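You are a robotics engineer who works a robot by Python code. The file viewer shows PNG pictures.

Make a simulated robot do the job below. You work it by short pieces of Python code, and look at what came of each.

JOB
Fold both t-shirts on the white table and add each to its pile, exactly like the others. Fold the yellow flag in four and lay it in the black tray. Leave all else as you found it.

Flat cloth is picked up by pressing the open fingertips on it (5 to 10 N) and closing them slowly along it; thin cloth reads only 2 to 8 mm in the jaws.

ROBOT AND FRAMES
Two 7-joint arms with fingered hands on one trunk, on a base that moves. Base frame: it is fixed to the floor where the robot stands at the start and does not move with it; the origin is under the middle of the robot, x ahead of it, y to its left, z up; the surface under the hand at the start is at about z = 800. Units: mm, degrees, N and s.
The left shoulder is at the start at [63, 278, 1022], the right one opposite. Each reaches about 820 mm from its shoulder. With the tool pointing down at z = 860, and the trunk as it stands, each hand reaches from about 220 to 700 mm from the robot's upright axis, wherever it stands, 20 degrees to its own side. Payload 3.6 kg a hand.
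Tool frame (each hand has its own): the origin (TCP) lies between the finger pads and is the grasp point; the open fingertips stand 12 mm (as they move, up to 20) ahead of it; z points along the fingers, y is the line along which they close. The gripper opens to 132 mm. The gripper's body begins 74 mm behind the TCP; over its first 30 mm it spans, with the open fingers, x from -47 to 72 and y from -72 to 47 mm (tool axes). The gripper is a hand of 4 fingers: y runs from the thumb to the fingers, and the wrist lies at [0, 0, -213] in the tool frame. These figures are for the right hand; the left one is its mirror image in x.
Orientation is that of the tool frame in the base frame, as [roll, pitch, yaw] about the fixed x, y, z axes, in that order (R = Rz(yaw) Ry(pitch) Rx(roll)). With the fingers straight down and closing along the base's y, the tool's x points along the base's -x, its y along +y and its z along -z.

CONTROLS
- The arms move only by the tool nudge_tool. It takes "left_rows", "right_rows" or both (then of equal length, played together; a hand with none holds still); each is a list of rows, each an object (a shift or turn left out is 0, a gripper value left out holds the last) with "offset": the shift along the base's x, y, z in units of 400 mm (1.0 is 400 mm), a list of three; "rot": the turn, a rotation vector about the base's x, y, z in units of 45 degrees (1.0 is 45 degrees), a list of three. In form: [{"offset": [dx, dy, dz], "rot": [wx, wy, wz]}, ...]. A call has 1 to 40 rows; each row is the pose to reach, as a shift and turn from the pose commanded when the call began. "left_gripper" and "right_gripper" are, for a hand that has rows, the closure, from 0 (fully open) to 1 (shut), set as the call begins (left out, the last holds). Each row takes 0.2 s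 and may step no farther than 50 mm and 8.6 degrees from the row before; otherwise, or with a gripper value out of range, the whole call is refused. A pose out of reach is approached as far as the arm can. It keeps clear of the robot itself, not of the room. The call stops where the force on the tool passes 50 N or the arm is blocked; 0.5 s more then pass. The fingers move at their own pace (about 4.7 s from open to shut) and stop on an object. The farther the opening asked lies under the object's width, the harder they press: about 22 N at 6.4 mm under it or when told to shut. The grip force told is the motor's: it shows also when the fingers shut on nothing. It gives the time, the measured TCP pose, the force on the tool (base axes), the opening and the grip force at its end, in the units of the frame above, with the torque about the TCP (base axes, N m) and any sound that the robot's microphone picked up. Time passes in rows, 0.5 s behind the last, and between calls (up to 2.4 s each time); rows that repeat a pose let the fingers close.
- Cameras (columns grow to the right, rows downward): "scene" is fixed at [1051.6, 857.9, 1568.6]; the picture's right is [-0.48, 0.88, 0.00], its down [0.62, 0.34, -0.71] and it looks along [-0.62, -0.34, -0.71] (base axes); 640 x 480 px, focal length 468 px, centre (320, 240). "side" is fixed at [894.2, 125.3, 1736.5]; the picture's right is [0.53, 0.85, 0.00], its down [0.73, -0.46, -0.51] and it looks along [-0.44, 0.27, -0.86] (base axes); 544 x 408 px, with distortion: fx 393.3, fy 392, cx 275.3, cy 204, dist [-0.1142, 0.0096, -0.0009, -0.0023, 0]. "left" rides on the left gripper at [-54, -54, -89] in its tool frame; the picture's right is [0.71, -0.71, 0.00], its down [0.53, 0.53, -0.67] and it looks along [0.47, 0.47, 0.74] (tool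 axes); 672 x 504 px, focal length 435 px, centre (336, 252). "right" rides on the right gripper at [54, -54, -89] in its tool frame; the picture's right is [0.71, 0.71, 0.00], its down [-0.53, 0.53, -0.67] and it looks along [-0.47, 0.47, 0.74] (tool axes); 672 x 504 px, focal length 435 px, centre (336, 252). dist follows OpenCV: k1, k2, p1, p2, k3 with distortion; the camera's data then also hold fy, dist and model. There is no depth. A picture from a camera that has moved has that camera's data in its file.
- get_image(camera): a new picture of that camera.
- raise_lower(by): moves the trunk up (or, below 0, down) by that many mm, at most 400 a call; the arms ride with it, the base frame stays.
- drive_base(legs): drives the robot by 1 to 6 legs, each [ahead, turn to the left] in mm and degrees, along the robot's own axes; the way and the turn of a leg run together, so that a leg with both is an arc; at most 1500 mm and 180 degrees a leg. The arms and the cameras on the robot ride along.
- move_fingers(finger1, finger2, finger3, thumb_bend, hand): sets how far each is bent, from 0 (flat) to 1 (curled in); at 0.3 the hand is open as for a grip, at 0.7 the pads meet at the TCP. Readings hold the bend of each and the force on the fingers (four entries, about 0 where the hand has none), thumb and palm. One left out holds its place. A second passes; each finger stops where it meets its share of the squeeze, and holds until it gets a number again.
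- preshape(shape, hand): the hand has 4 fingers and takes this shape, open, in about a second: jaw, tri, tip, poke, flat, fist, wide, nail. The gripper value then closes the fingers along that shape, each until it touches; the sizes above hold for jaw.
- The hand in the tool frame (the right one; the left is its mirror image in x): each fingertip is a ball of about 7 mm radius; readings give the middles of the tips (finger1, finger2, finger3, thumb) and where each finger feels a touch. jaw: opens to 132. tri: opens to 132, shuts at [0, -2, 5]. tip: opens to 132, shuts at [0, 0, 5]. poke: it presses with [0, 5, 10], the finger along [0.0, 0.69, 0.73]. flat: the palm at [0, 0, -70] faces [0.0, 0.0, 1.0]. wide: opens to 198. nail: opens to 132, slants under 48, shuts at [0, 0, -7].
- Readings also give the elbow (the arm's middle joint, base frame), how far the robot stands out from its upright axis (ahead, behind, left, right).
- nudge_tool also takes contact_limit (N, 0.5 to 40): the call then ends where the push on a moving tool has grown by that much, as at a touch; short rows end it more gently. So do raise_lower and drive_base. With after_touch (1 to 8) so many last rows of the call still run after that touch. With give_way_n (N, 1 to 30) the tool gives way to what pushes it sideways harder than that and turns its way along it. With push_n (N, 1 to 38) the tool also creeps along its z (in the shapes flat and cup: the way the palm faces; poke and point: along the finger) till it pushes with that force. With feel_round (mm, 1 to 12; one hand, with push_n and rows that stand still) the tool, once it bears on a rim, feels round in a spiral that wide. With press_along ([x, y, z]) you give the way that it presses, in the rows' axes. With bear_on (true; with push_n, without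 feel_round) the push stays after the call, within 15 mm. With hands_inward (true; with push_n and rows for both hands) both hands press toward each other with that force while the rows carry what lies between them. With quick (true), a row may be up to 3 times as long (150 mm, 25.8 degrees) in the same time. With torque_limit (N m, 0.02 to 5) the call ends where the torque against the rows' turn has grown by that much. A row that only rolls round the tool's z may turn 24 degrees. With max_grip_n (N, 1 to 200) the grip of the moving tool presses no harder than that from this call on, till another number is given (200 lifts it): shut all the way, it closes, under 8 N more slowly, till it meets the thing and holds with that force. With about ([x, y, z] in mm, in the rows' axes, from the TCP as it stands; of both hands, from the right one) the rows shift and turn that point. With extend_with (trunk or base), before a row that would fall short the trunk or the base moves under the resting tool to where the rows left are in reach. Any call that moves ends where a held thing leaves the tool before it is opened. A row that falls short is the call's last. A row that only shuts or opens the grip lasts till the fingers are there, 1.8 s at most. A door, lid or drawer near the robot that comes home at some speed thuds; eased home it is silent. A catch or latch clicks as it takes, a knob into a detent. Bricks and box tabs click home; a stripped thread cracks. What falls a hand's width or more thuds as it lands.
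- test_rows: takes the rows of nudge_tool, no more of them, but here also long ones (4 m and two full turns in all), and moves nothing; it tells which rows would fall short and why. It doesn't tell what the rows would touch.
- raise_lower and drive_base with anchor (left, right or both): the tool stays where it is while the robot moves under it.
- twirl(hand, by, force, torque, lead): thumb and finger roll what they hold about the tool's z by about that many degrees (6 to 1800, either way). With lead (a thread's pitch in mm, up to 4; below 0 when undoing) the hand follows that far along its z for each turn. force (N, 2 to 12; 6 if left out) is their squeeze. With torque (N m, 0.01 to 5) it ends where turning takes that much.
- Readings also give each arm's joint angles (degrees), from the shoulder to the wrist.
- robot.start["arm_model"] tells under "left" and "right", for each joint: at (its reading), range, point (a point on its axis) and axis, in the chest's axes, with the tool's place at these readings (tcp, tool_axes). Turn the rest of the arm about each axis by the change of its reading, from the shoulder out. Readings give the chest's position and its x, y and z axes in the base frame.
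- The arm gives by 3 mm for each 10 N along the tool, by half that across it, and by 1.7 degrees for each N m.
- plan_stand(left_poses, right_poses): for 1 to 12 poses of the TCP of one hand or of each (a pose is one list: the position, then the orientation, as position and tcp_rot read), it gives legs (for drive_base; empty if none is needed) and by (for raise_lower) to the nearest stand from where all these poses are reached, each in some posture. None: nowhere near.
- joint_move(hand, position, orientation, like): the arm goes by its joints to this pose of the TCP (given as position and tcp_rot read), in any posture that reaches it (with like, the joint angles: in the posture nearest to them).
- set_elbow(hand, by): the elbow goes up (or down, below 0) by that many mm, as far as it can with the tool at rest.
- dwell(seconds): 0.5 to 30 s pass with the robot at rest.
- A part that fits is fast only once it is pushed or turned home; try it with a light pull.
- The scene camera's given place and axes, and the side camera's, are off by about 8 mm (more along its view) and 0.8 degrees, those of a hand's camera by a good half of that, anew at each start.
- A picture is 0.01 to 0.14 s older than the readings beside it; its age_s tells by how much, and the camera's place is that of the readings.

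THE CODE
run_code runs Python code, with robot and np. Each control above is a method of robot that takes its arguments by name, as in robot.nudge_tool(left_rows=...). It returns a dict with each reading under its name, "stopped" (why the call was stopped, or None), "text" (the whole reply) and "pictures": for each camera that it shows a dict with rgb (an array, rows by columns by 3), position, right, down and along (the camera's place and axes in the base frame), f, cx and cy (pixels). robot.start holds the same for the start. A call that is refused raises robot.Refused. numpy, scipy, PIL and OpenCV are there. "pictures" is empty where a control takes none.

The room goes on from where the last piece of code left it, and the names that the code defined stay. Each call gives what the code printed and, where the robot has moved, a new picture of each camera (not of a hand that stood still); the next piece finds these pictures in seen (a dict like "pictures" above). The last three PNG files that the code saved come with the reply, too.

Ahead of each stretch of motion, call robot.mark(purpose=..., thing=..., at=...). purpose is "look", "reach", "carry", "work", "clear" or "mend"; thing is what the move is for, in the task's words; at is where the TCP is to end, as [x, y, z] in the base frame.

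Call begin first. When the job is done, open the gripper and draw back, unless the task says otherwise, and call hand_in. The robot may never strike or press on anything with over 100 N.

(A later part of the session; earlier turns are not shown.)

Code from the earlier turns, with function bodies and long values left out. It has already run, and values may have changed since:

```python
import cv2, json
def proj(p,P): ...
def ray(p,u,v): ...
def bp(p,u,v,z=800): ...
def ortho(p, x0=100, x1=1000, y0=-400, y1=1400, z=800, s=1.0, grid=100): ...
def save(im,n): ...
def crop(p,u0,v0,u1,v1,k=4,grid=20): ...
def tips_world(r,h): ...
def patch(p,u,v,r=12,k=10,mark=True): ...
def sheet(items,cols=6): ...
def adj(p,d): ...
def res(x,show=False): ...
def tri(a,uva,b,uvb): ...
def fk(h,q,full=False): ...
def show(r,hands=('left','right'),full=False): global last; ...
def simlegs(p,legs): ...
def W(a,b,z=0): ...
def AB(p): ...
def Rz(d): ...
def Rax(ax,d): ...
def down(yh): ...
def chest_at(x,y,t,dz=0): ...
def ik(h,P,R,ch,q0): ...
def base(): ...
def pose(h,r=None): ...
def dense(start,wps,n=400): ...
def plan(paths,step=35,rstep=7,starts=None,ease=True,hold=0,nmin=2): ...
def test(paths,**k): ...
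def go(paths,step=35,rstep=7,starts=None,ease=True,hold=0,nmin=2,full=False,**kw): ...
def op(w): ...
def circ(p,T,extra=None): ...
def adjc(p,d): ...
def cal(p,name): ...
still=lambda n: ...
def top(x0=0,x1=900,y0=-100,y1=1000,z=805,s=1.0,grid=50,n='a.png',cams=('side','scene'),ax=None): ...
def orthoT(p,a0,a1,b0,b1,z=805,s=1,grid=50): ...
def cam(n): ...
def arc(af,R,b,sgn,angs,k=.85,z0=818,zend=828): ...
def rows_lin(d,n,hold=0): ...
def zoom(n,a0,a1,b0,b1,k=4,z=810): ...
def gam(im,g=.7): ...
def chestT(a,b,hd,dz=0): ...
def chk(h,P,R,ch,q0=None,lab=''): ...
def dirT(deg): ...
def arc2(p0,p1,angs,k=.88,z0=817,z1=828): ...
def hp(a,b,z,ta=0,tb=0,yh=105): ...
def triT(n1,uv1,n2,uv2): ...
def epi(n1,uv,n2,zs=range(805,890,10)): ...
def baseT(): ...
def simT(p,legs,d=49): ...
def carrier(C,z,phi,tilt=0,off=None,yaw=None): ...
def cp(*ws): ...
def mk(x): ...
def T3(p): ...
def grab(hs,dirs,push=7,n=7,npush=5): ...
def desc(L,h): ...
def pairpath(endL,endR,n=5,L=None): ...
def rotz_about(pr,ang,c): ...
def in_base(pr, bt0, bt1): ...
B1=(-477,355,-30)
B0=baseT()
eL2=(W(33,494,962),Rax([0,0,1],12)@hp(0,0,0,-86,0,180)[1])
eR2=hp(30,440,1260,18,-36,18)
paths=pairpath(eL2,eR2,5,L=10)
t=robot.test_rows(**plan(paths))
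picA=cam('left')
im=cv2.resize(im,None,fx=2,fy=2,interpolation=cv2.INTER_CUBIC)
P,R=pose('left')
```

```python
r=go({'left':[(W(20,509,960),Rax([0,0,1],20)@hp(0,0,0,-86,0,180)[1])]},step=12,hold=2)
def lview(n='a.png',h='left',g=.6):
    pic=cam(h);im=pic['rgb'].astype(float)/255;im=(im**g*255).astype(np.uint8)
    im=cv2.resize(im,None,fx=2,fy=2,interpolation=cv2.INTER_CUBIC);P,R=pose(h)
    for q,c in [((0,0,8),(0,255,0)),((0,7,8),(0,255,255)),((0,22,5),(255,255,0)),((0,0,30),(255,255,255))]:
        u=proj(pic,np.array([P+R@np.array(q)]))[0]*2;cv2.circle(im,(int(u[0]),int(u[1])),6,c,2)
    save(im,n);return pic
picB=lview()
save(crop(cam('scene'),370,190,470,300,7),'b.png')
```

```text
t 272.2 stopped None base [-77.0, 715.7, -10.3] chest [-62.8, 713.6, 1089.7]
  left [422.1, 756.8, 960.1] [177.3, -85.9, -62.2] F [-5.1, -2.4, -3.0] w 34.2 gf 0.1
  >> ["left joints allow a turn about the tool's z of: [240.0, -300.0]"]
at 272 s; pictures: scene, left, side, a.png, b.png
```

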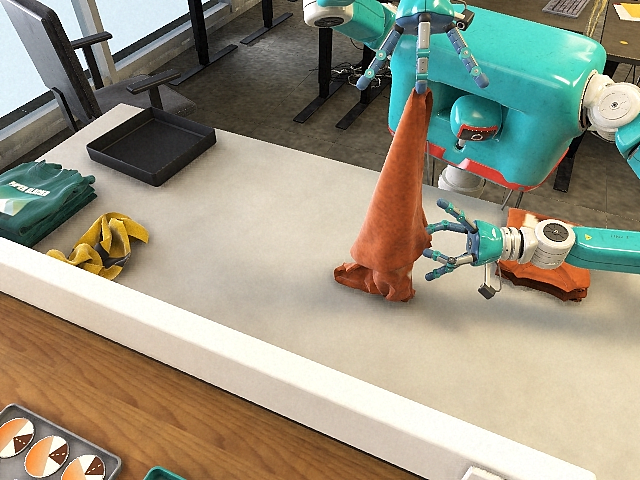

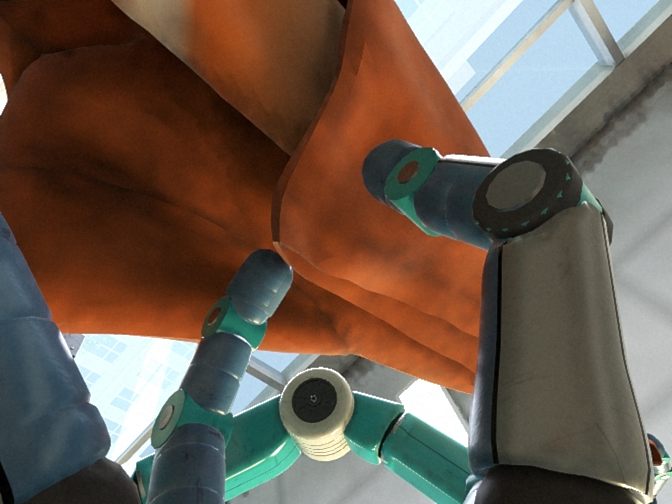

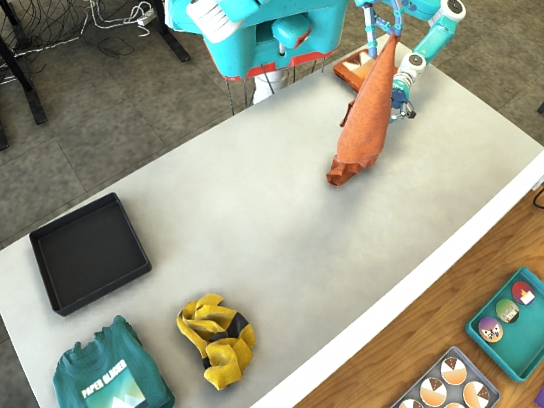

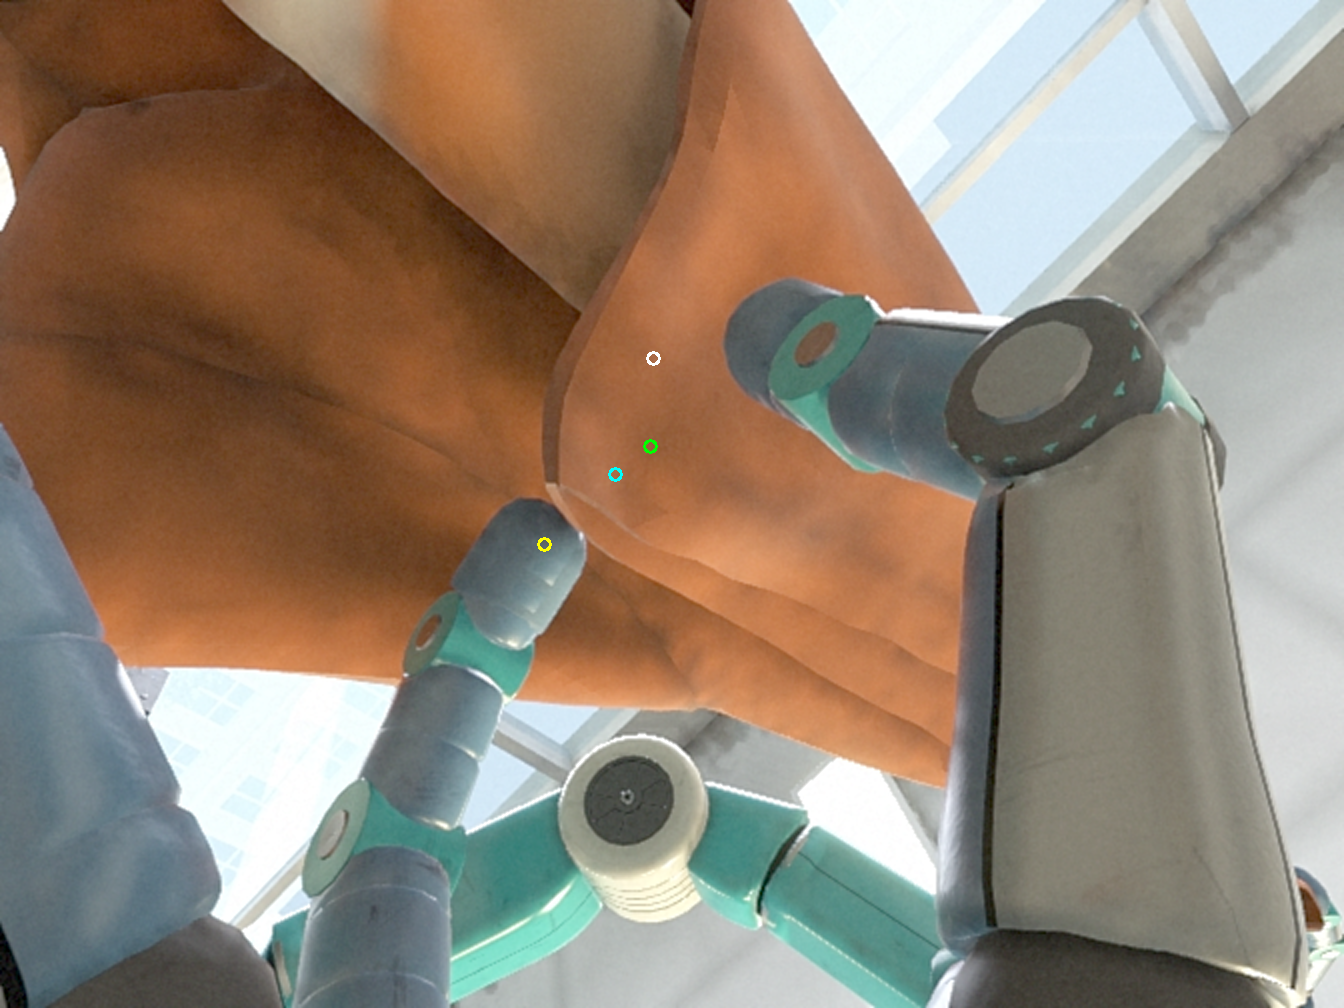

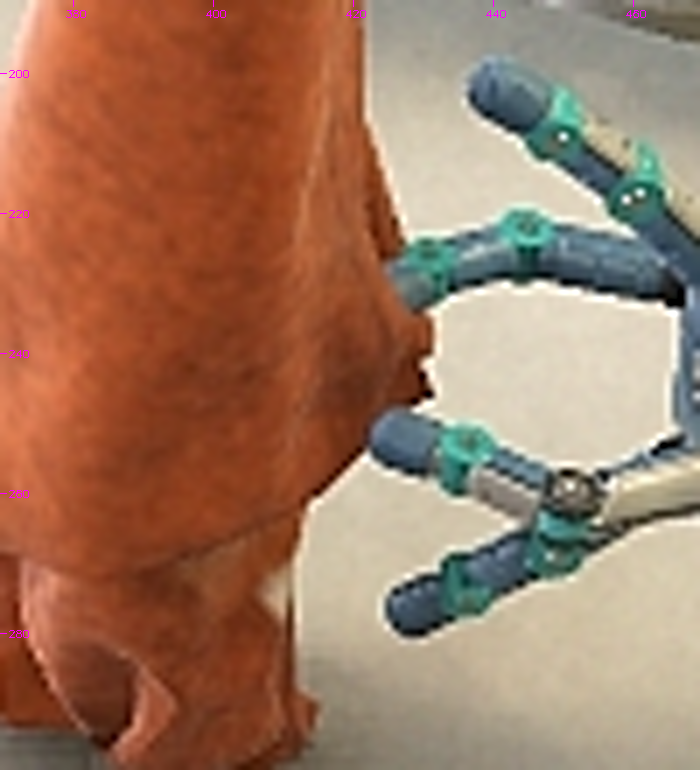

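```python
def tr2(pa,ua,pb,ub):
    p,e=tri(pa,ua,pb,ub);return T3(p).round(),round(e,1)
print('ridge pt',tr2(picA,(137,97),picB,(190,68)))
print('corner',tr2(picA,(226,303),picB,(277,243)),triT('left',(277,243),'scene',(431,246)))
def plane(p,u1,u2):
    o,d1=ray(p,*u1);_,d2=ray(p,*u2);n=np.cross(d1,d2);return o,n/np.linalg.norm(n)
oA,nA=plane(picA,(137,97),(257,190))
for uv in [(190,68),(240,114),(290,157),(330,190)]:
    o,d=ray(picB,*uv);s=((oA-o)@nA)/(d@nA);print(uv,T3(o+s*d).round(),round(s))
print('seam',tr2(picA,(341,75),picB,(365,43)),tr2(picA,(328,116),picB,(356,75)))
print([T3(t).round() for t in tips_world(last,'left')])
```

```text
ridge pt (array([ 29., 485., 909.]), np.float64(1.0))
corner (array([ 13., 512., 950.]), np.float64(0.1)) (array([ 14.2, 511.4, 948.9]), np.float64(2.5))
(190, 68) [ 28. 484. 910.] 127
(240, 114) [ 28. 482. 926.] 130
(290, 157) [ 28. 482. 945.] 132
(330, 190) [ 29. 482. 960.] 136
seam (array([ 65., 486., 939.]), np.float64(0.5)) (array([ 57., 492., 942.]), np.float64(0.9))
[array([ 14., 523., 864.]), array([  1., 496., 960.]), array([  20.,  512., 1056.]), array([ 45., 512., 960.])]
at 272 s; pictures: none, as the robot has not moved
```

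```python
d=W(1.5,-0.5,2)-W(0,0,0)
r=show(robot.nudge_tool(left_rows=rows_lin(d,2,6),left_gripper=1),hands=['left'],full=True)
picC=lview()
```

```text
t 274.3 stopped None base [-77.1, 715.7, -10.3] chest [-62.7, 713.6, 1089.7]
  left [423.1, 756.0, 961.7] [176.9, -85.9, -61.9] F [-4.7, -2.6, -3.2] w 0.0 gf 22.3
    tips [[-96.5, 0.7, -8.3], [-0.4, 8.9, 8.7], [95.6, -0.5, -9.2], [-0.1, -3.3, 6.6]] bend [0.06, 0.66, 0.06, 0.7] ff [0.0, 0.1, 0.1, 0.1, 0.1, 0.0] 
    q [41.3, 66.9, -52.1, 123.4, -12.8, -6.5, -7.2] elbow [214.9, 1212.3, 1006.0]
at 274 s; pictures: scene, left, side, a.png
```

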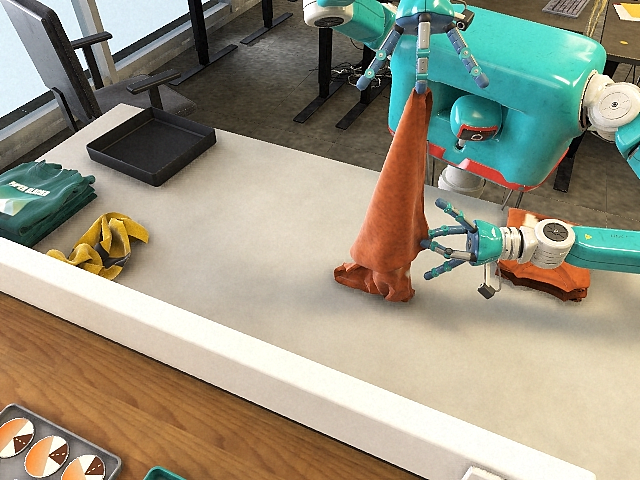

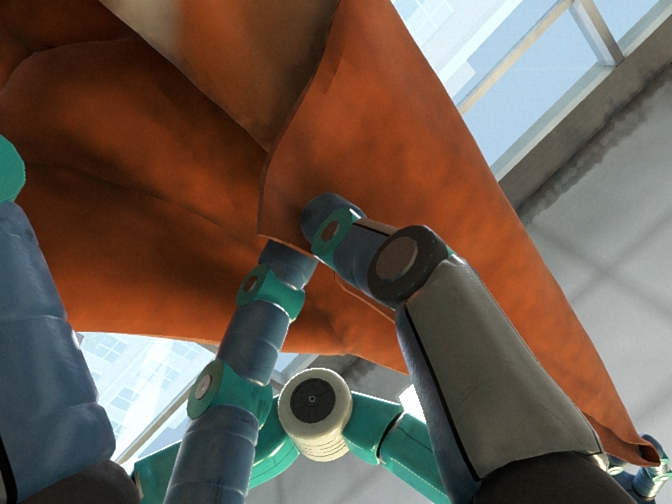

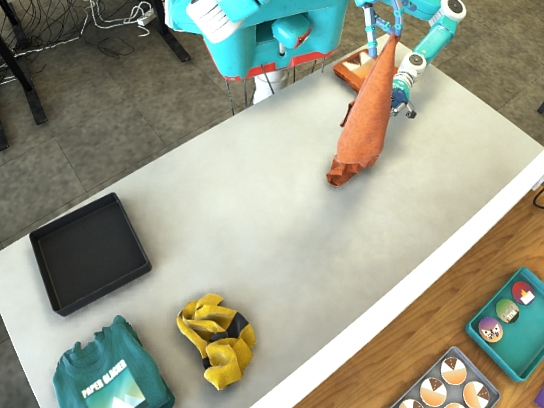

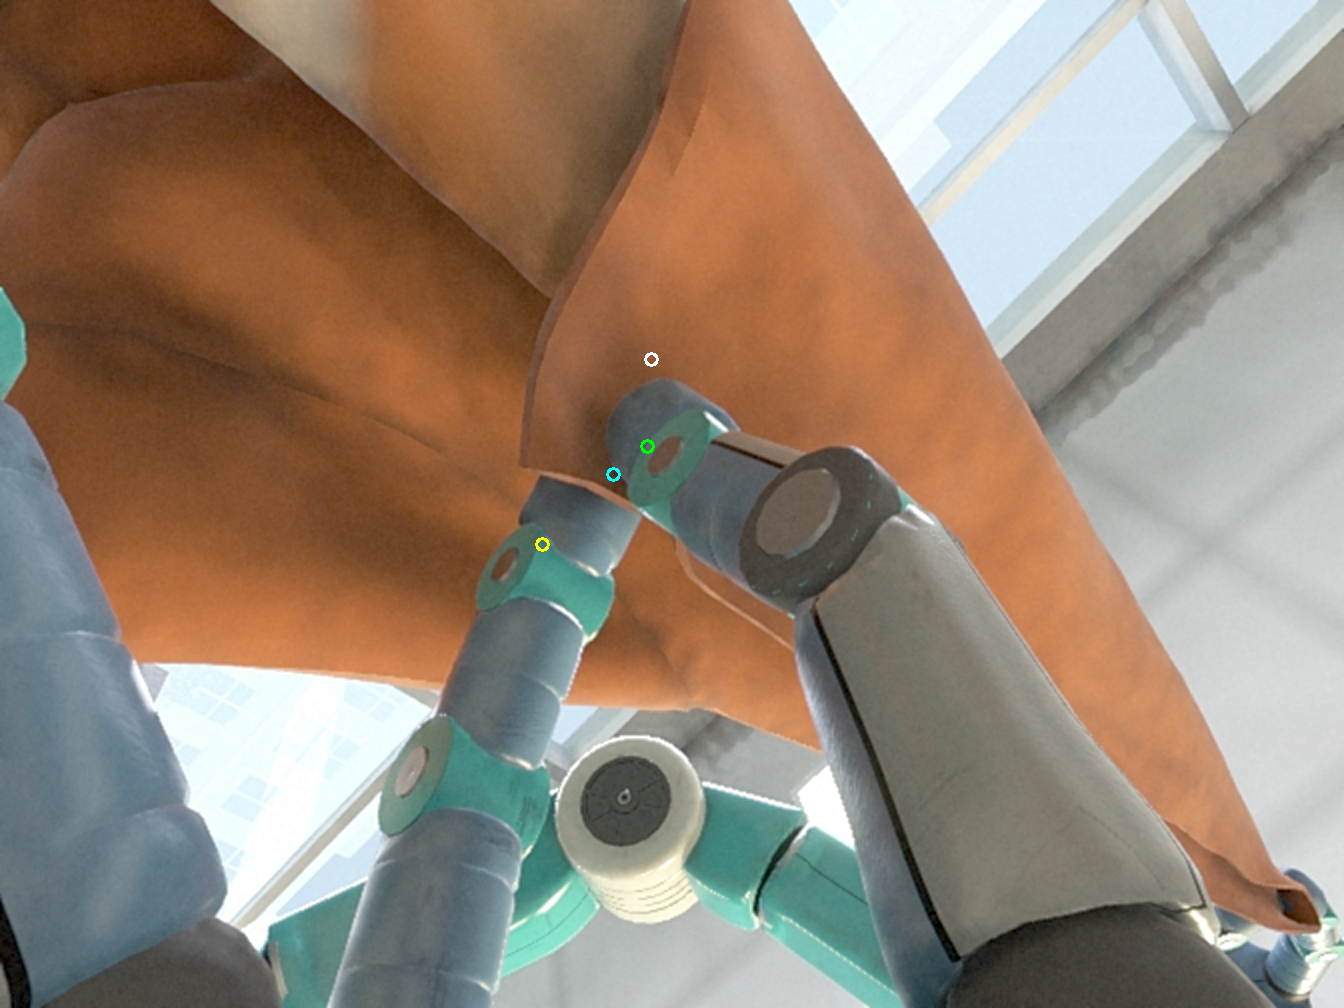

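```python
eL=in_base(hp(127,110,1335,-70,-10,90),B1,B0);eR=in_base(hp(-178,110,1335,15,-42,-65),B1,B0)
paths=pairpath(eL,eR,5,L=12)
t=robot.test_rows(**plan(paths));print(t['text'][:30])
if 'every row' in t['text']:
    robot.mark(purpose='work',thing='orange t-shirt',at=eL[0].tolist())
    r=go(paths,full=True)
    save(np.hstack([crop(cam('scene'),280,0,480,300,3),cv2.resize(crop(cam('side'),300,0,520,200,4),(990,900))]),'a.png')
```

```text
every row is in reach
left fin
t 278.6 stopped None base [-77.1, 715.7, -10.3] chest [-62.8, 713.8, 1090.0]
  left [574.3, 688.5, 1334.6] [-109.3, 3.6, -151.2] F [-3.5, 1.9, -1.0] w 0.0 gf 21.5
    tips [[-76.0, -0.6, 3.9], [-1.0, 9.1, 8.0], [75.7, 0.2, 4.4], [0.3, 0.8, 4.4]] bend [0.27, 0.67, 0.27, 0.7] ff [0.1, 0.1, 0.0, 0.0, 0.0, 0.0] 
    q [127.5, 52.7, -96.5, 61.1, -32.4, 38.4, -27.4] elbow [263.0, 1037.0, 1310.1]
  right [286.6, 586.1, 1335.0] [176.9, -44.2, 40.2] F [-0.8, 1.5, -1.5] w 0.0 gf 21.7
    tips [[83.4, 0.1, 0.2], [0.8, 3.6, 6.8], [-83.2, -0.4, 1.8], [0.6, -3.9, 5.2]] bend [0.19, 0.7, 0.18, 0.7] ff [0.0, 0.0, 0.1, 0.0, 0.0, 0.0] 
    q [116.2, 48.8, -33.3, 95.7, 99.8, -99.8, 126.1] elbow [150.0, 294.0, 1285.0]
  >> ["left joints allow a turn about the tool's z of: [160.0, -230.0]", "right joints allow a turn about the tool's z of: [50.0, -300.0]"]
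at 279 s; pictures: scene, right, left, side, a.png
```

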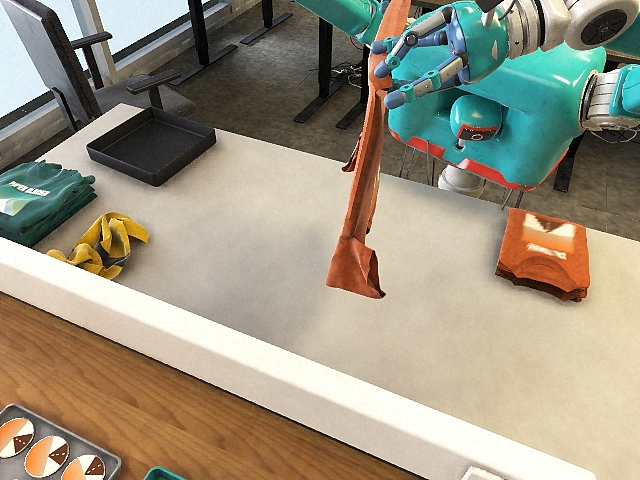

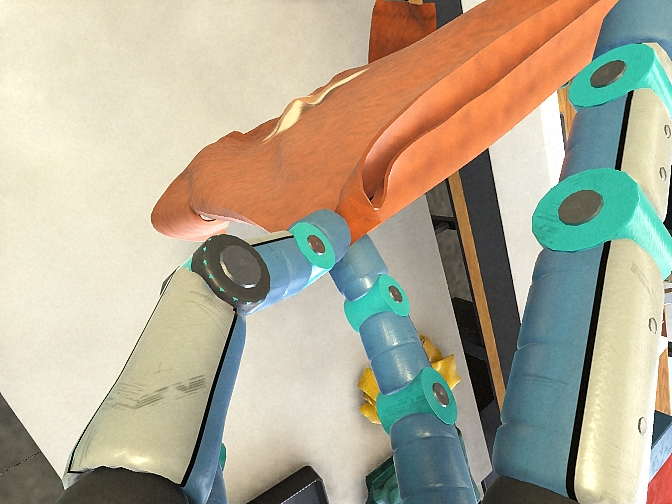

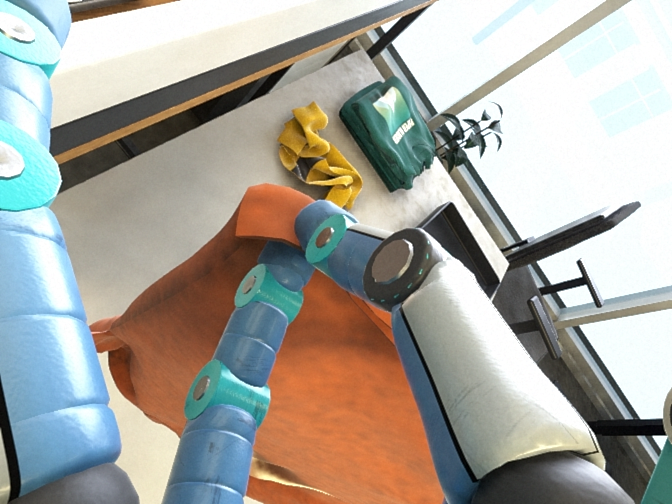

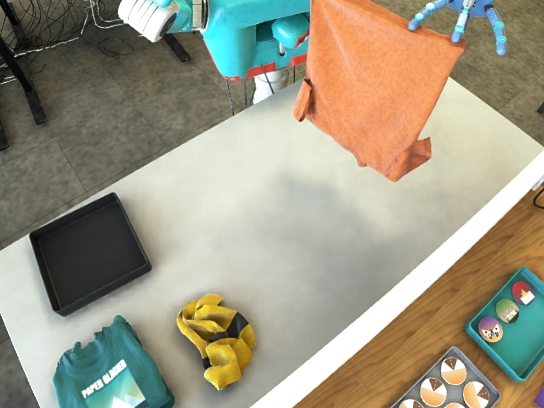

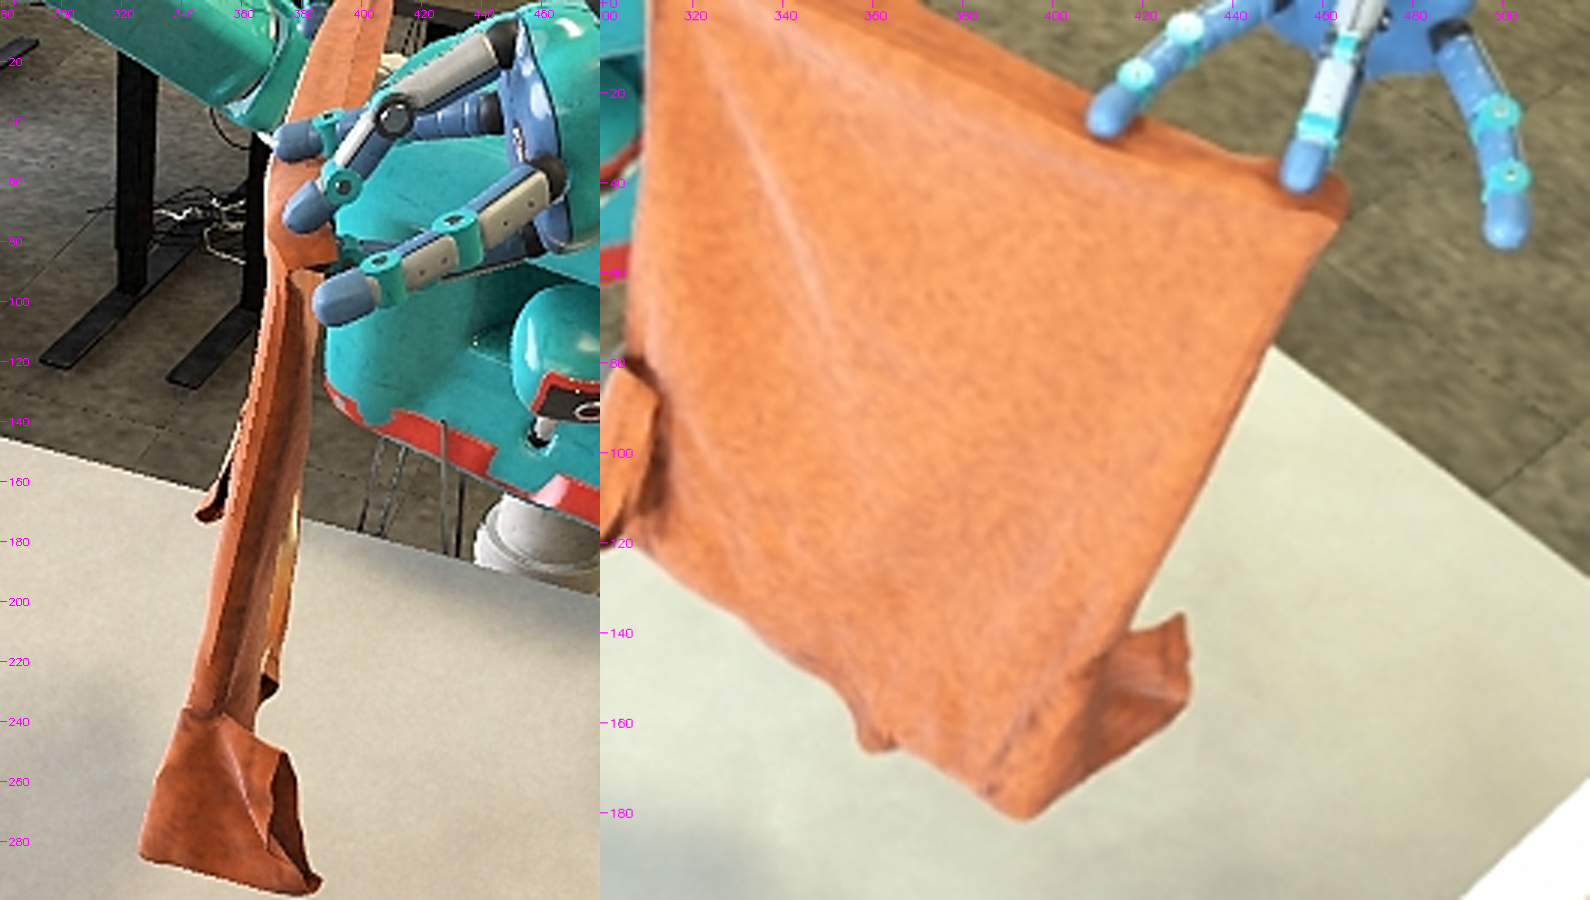

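```python
print(triT('scene',(327,285),'side',(394,181)),triT('scene',(385,296),'side',(431,153)))
from scipy.optimize import minimize
def planbase(p0,p1,nl=3,amax=-462,hlim=(-70,60),seeds=30):
    best=[];rng=np.random.default_rng(0)
    def path(x):
        out=[];p=np.array(p0,float)
        for L,T in x.reshape(-1,2):
            for f in (.25,.5,.75,1): out.append(simT(p,[[L*f,T*f]]))
            p=out[-1]
        return np.array(out)
    def cost(x):
        P=path(x);e=P[-1]-np.array(p1);X=x.reshape(-1,2)
        return np.sqrt(X[:,0]**2+(4*X[:,1])**2+1).sum()+.2*(e[0]**2+e[1]**2+16*e[2]**2)+.5*(np.maximum(P[:,0]-amax,0)**2).sum()+2*(np.maximum(P[:,2]-hlim[1],0)**2+np.maximum(hlim[0]-P[:,2],0)**2).sum()
    for s in range(seeds):
        x0=np.c_[rng.uniform(-250,250,nl),rng.uniform(-50,50,nl)].ravel()
        r=minimize(cost,x0,method='BFGS',options={'maxiter':150});best.append((r.fun,r.x))
    best.sort(key=lambda t:t[0])
    for f,x in best[:4]: print(round(f),x.reshape(-1,2).round().tolist(),path(x)[3::4].round().tolist())
    return best[0][1].reshape(-1,2).round().tolist()
planbase(baseT(),(-480,355,-30),2,seeds=10);planbase(baseT(),(-480,355,-30),3,seeds=12)
```

```text
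(array([191.1, 376.4, 962.7]), np.float64(1.9)) (array([ 204.4,  478. , 1004.2]), np.float64(4.5))
1393 [[-463.0, -56.0], [579.0, 35.0]] [[-770.0, 852.0, -72.0], [-462.0, 372.0, -37.0]]
1393 [[-463.0, -56.0], [579.0, 35.0]] [[-770.0, 852.0, -72.0], [-462.0, 372.0, -37.0]]
1393 [[-463.0, -56.0], [579.0, 35.0]] [[-770.0, 852.0, -72.0], [-462.0, 372.0, -37.0]]
1393 [[-463.0, -56.0], [579.0, 35.0]] [[-770.0, 852.0, -72.0], [-462.0, 372.0, -37.0]]
685 [[-144.0, -52.0], [256.0, -4.0], [22.0, 40.0]] [[-557.0, 636.0, -67.0], [-462.0, 398.0, -71.0], [-474.0, 360.0, -30.0]]
685 [[-144.0, -52.0], [256.0, -4.0], [22.0, 40.0]] [[-557.0, 636.0, -67.0], [-462.0, 398.0, -71.0], [-474.0, 360.0, -30.0]]
685 [[-144.0, -52.0], [256.0, -4.0], [22.0, 40.0]] [[-557.0, 636.0, -67.0], [-462.0, 398.0, -71.0], [-474.0, 360.0, -30.0]]
685 [[-144.0, -52.0], [256.0, -4.0], [22.0, 40.0]] [[-557.0, 636.0, -67.0], [-462.0, 398.0, -71.0], [-474.0, 360.0, -30.0]]
at 282 s; pictures: none, as the robot has not moved
```

```python
print(triT('scene',(345,171),'side',(295,119)),triT('scene',(368,232),'side',(361,165)))
save(np.hstack([crop(cam('scene'),310,120,410,310,5),cv2.resize(crop(cam('side'),280,60,450,200,7),(1154,950))]),'a.png')
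save(np.vstack([gam(crop(cam('right'),130,0,460,260,4),.7) if False else crop(cam('right'),130,0,460,260,4)]),'b.png')
save(crop(cam('left'),60,170,460,504,3),'c.png')
```

```text
(array([-88.9, 297.8, 985.3]), np.float64(5.8)) (array([ 71.2, 382.7, 948.9]), np.float64(65.3))
at 283 s; pictures: a.png, b.png, c.png
```

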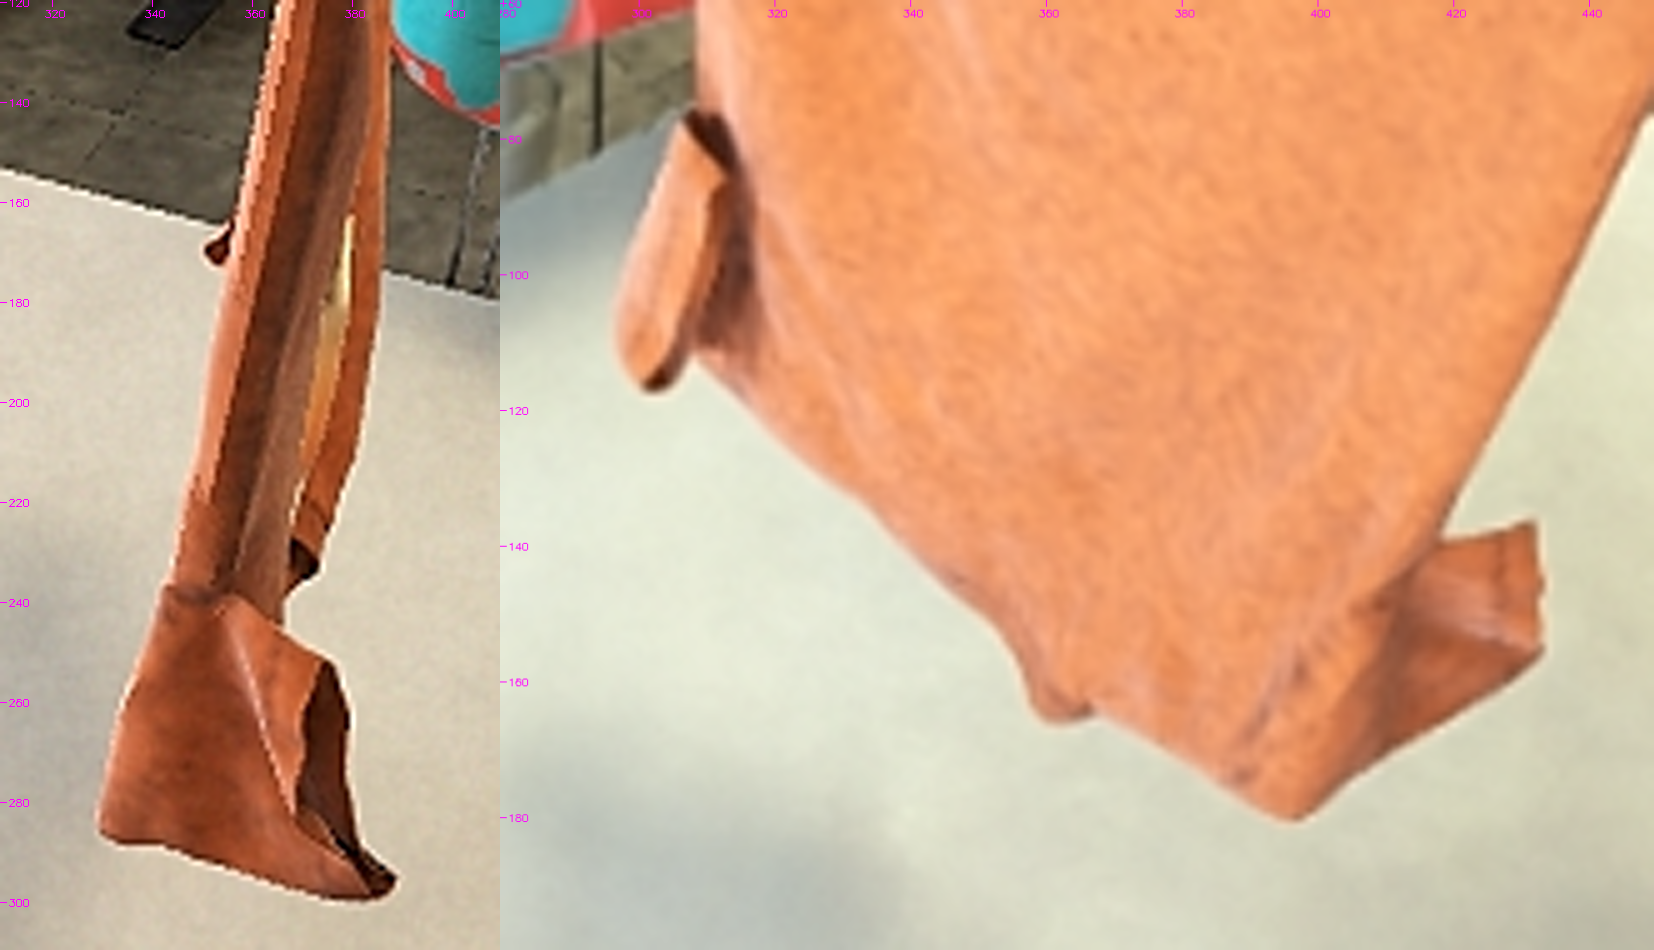

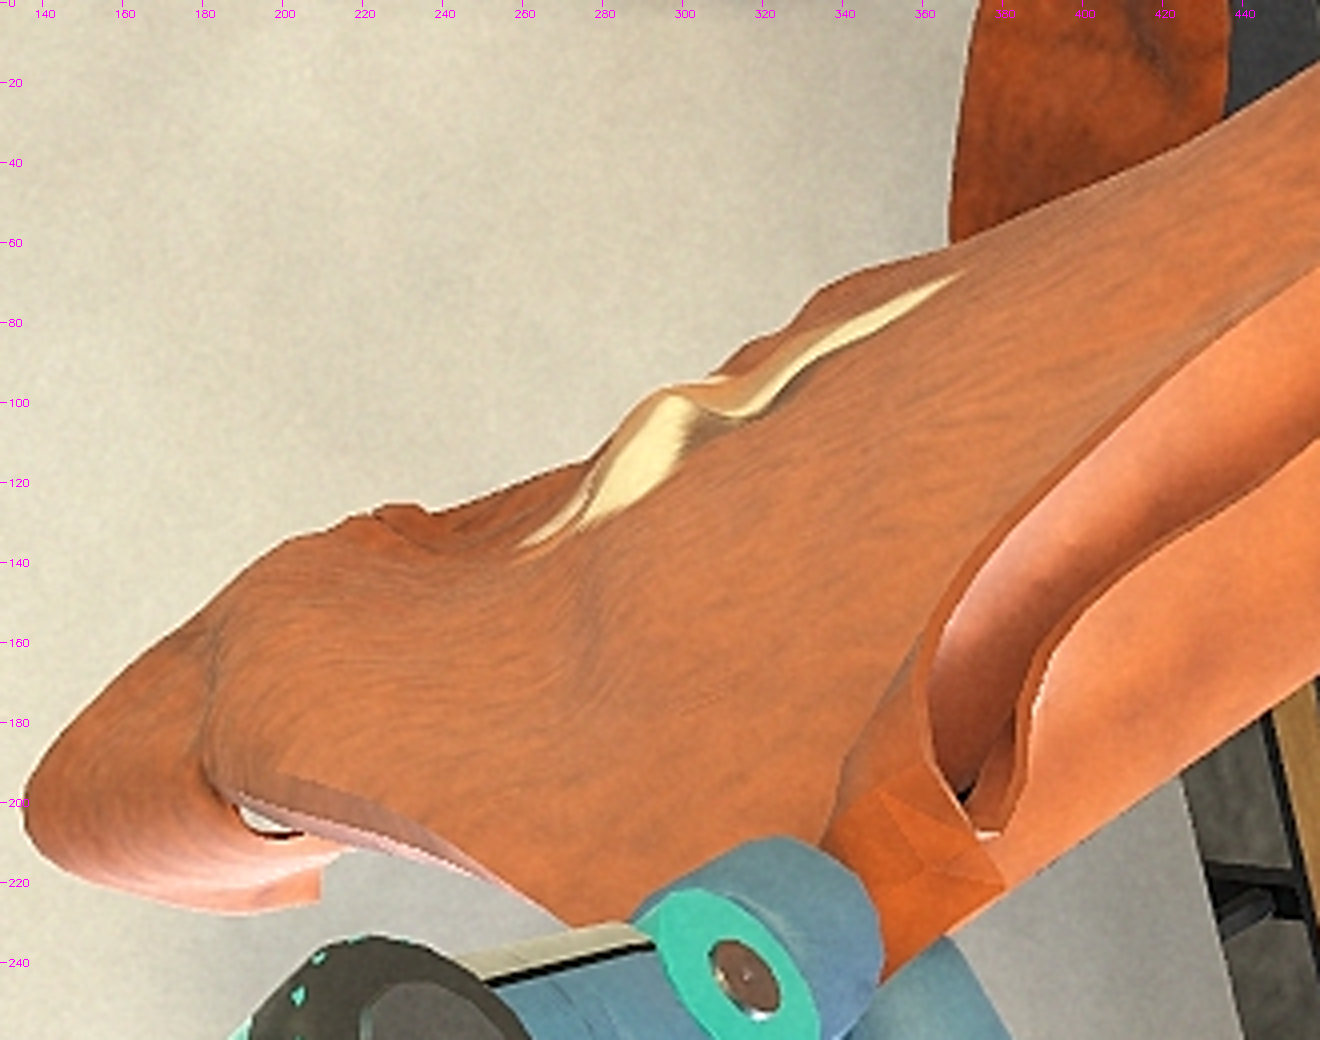

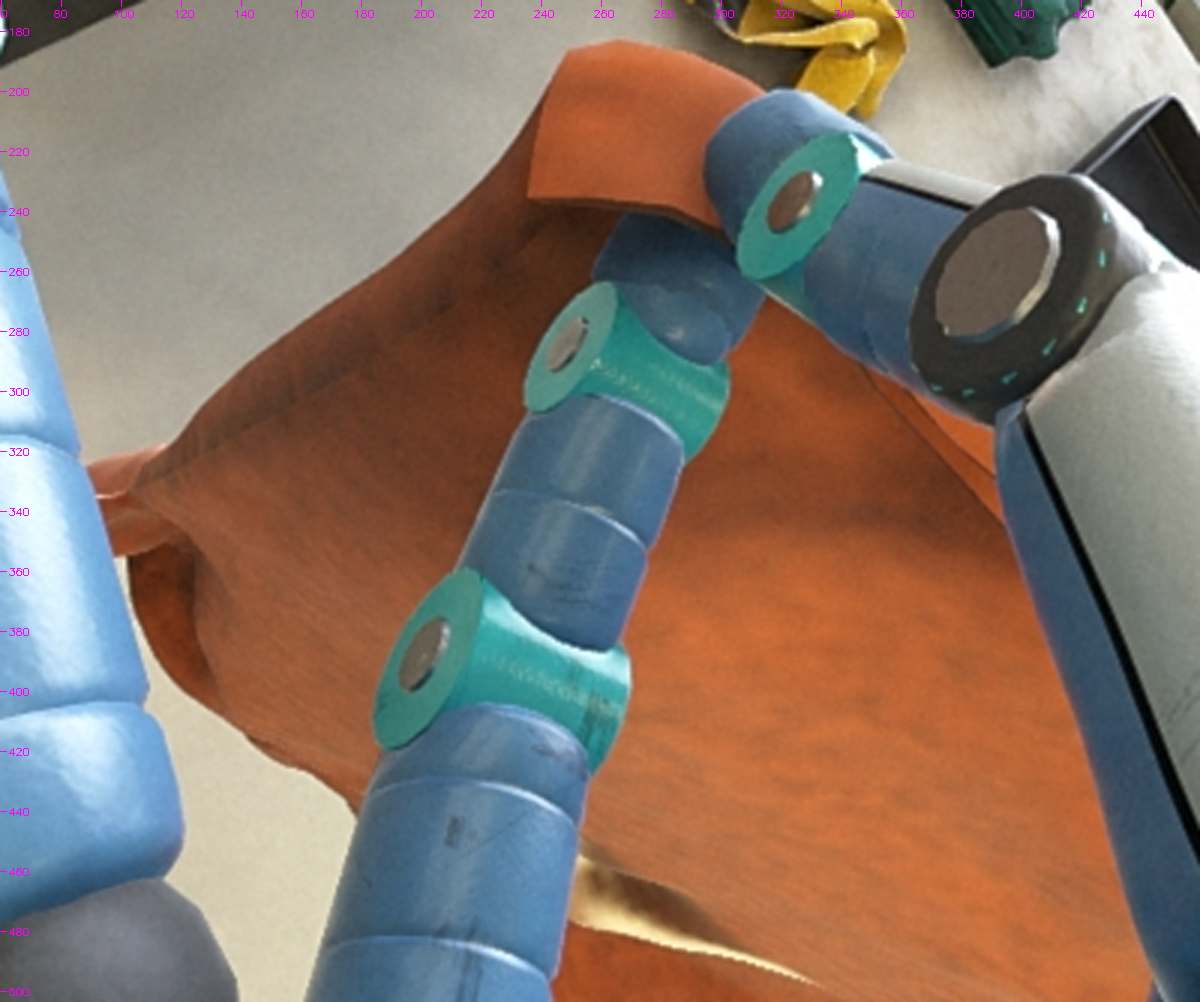

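```python
save(np.vstack([crop(cam('scene'),380,130,560,230,7),crop(cam('side'),190,40,370,130,7)]),'a.png')
bt=baseT()
def rob(p): 
    d=np.array(AB(p))-bt[:2];t=np.radians(bt[2]);return np.round([d[0]*np.cos(t)+d[1]*np.sin(t),-d[0]*np.sin(t)+d[1]*np.cos(t),p[2]])
ps,pd=cam('scene'),cam('side')
for u1 in [(404,155),(411,158),(428,145),(430,183)]:
    for u2 in [(228,82),(233,113),(245,80),(247,105),(265,68),(273,93)]:
        p,e=tri(ps,u1,pd,u2)
        if e<25: print(u1,u2,rob(p),round(e))
```

```text
(404, 155) (228, 82) [  36. -170.  792.] 21
(404, 155) (245, 80) [ 114. -131.  851.] 22
(404, 155) (273, 93) [234. -84. 913.] 24
(411, 158) (228, 82) [   4. -163.  766.] 17
(411, 158) (245, 80) [  86. -124.  828.] 18
(428, 145) (265, 68) [130. -68. 906.] 1
(430, 183) (273, 93) [129. -42. 795.] 8
at 283 s; pictures: a.png
```

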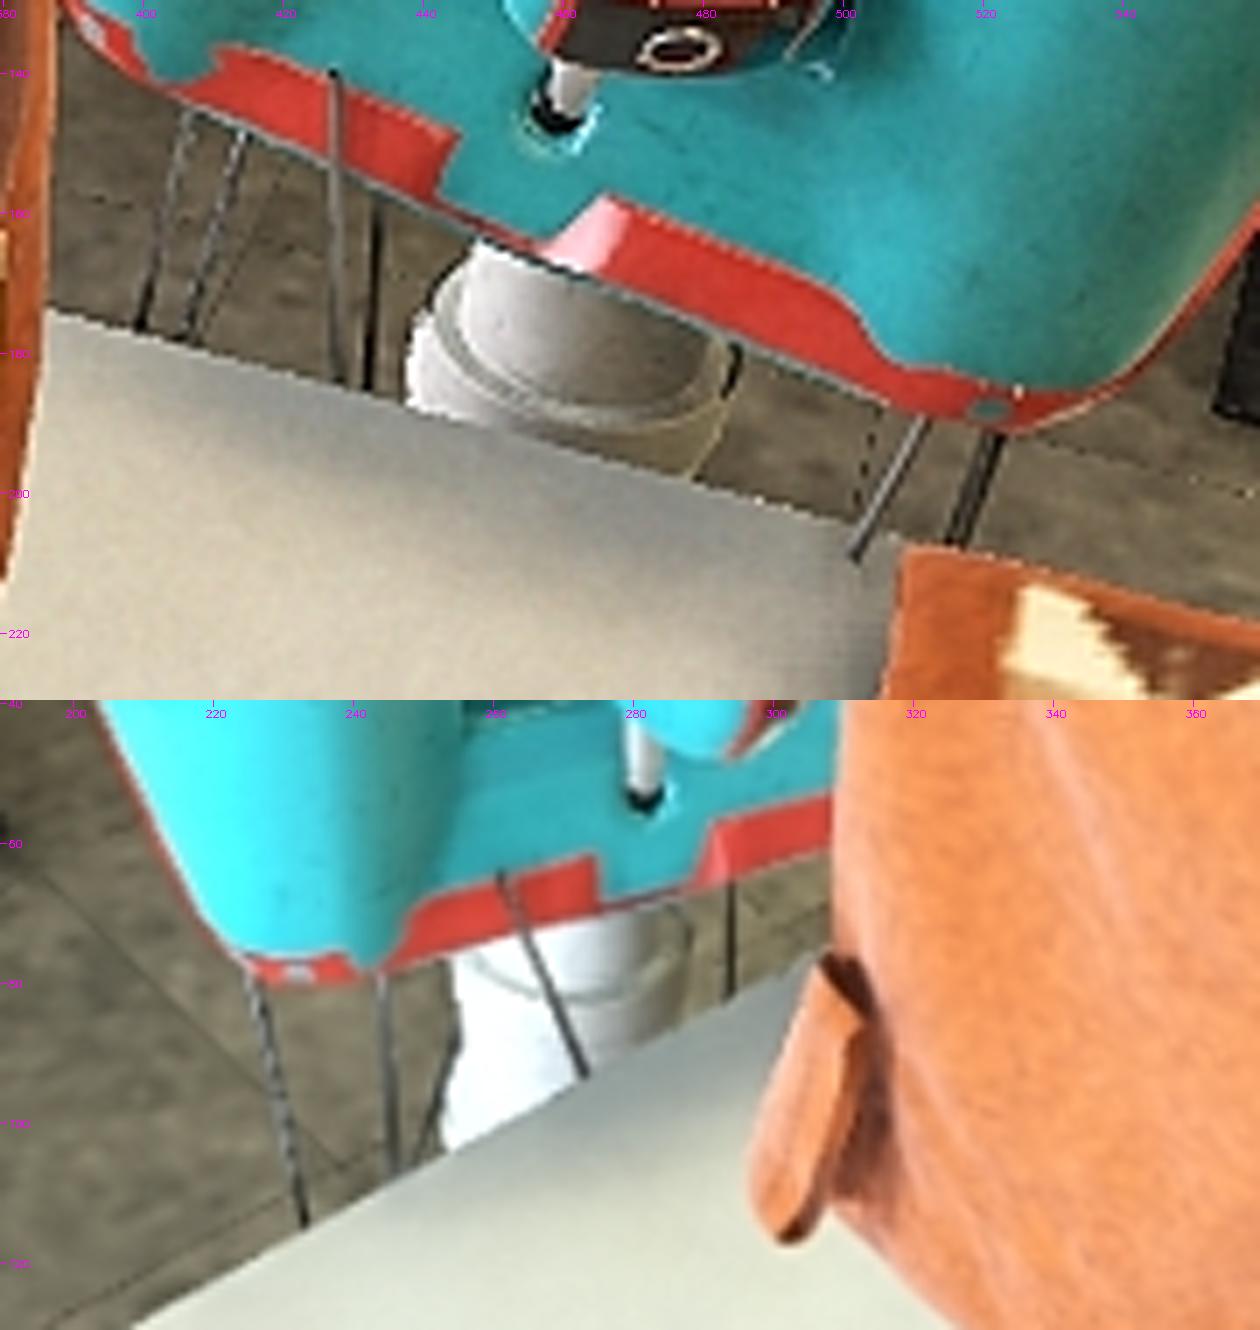

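```python
planbase(baseT(),(-490,365,-24),3,amax=-486,hlim=(-55,45),seeds=16)
```

```text
767 [[-230.0, 18.0], [35.0, -58.0], [249.0, 31.0]] [[-709.0, 524.0, 2.0], [-658.0, 551.0, -55.0], [-487.0, 372.0, -25.0]]
767 [[-230.0, 18.0], [35.0, -58.0], [249.0, 31.0]] [[-709.0, 524.0, 2.0], [-658.0, 551.0, -55.0], [-487.0, 372.0, -25.0]]
767 [[-230.0, 18.0], [35.0, -58.0], [249.0, 31.0]] [[-709.0, 524.0, 2.0], [-658.0, 551.0, -55.0], [-487.0, 372.0, -25.0]]
767 [[-230.0, 18.0], [35.0, -58.0], [249.0, 31.0]] [[-709.0, 524.0, 2.0], [-658.0, 551.0, -55.0], [-487.0, 372.0, -25.0]]
at 283 s; pictures: none, as the robot has not moved
```

```python
legs=planbase(baseT(),(-520,360,-24),3,amax=-515,hlim=(-58,45),seeds=12)
print(legs)
robot.mark(purpose='carry',thing='orange t-shirt',at=W(90,190,1335).tolist())
r=show(robot.drive_base(legs=legs));print(baseT(),[T3(pose(h)[0]) for h in('left','right')])
```

```text
810 [[-131.0, 61.0], [-180.0, -47.0], [249.0, -23.0]] [[-589.0, 433.0, 45.0], [-766.0, 404.0, -2.0], [-521.0, 367.0, -24.0]]
810 [[-131.0, 61.0], [-180.0, -47.0], [249.0, -23.0]] [[-589.0, 433.0, 45.0], [-766.0, 404.0, -2.0], [-521.0, 367.0, -24.0]]
810 [[-131.0, 61.0], [-180.0, -47.0], [249.0, -23.0]] [[-589.0, 433.0, 45.0], [-766.0, 404.0, -2.0], [-521.0, 367.0, -24.0]]
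810 [[-131.0, 61.0], [-180.0, -47.0], [249.0, -23.0]] [[-589.0, 433.0, 45.0], [-766.0, 404.0, -2.0], [-521.0, 367.0, -24.0]]
[[-131.0, 61.0], [-180.0, -47.0], [249.0, -23.0]]
t 290.6 stopped None base [-106.2, 569.5, -18.8] chest [-94.2, 567.8, 1090.0]
  left [531.9, 446.2, 1334.8] [-109.5, 3.4, -160.0] F [-2.7, 2.5, -0.4] w 0.0 gf 22.4
  right [231.6, 388.1, 1335.1] [177.0, -44.2, 31.0] F [-0.4, 1.8, -1.2] w 0.0 gf 21.8
[-522.4  369.4  -23.9] [array([ 102.2,  189.9, 1334.8]), array([-202.1,  158.7, 1335.1])]
at 291 s; pictures: scene, right, left, side
```

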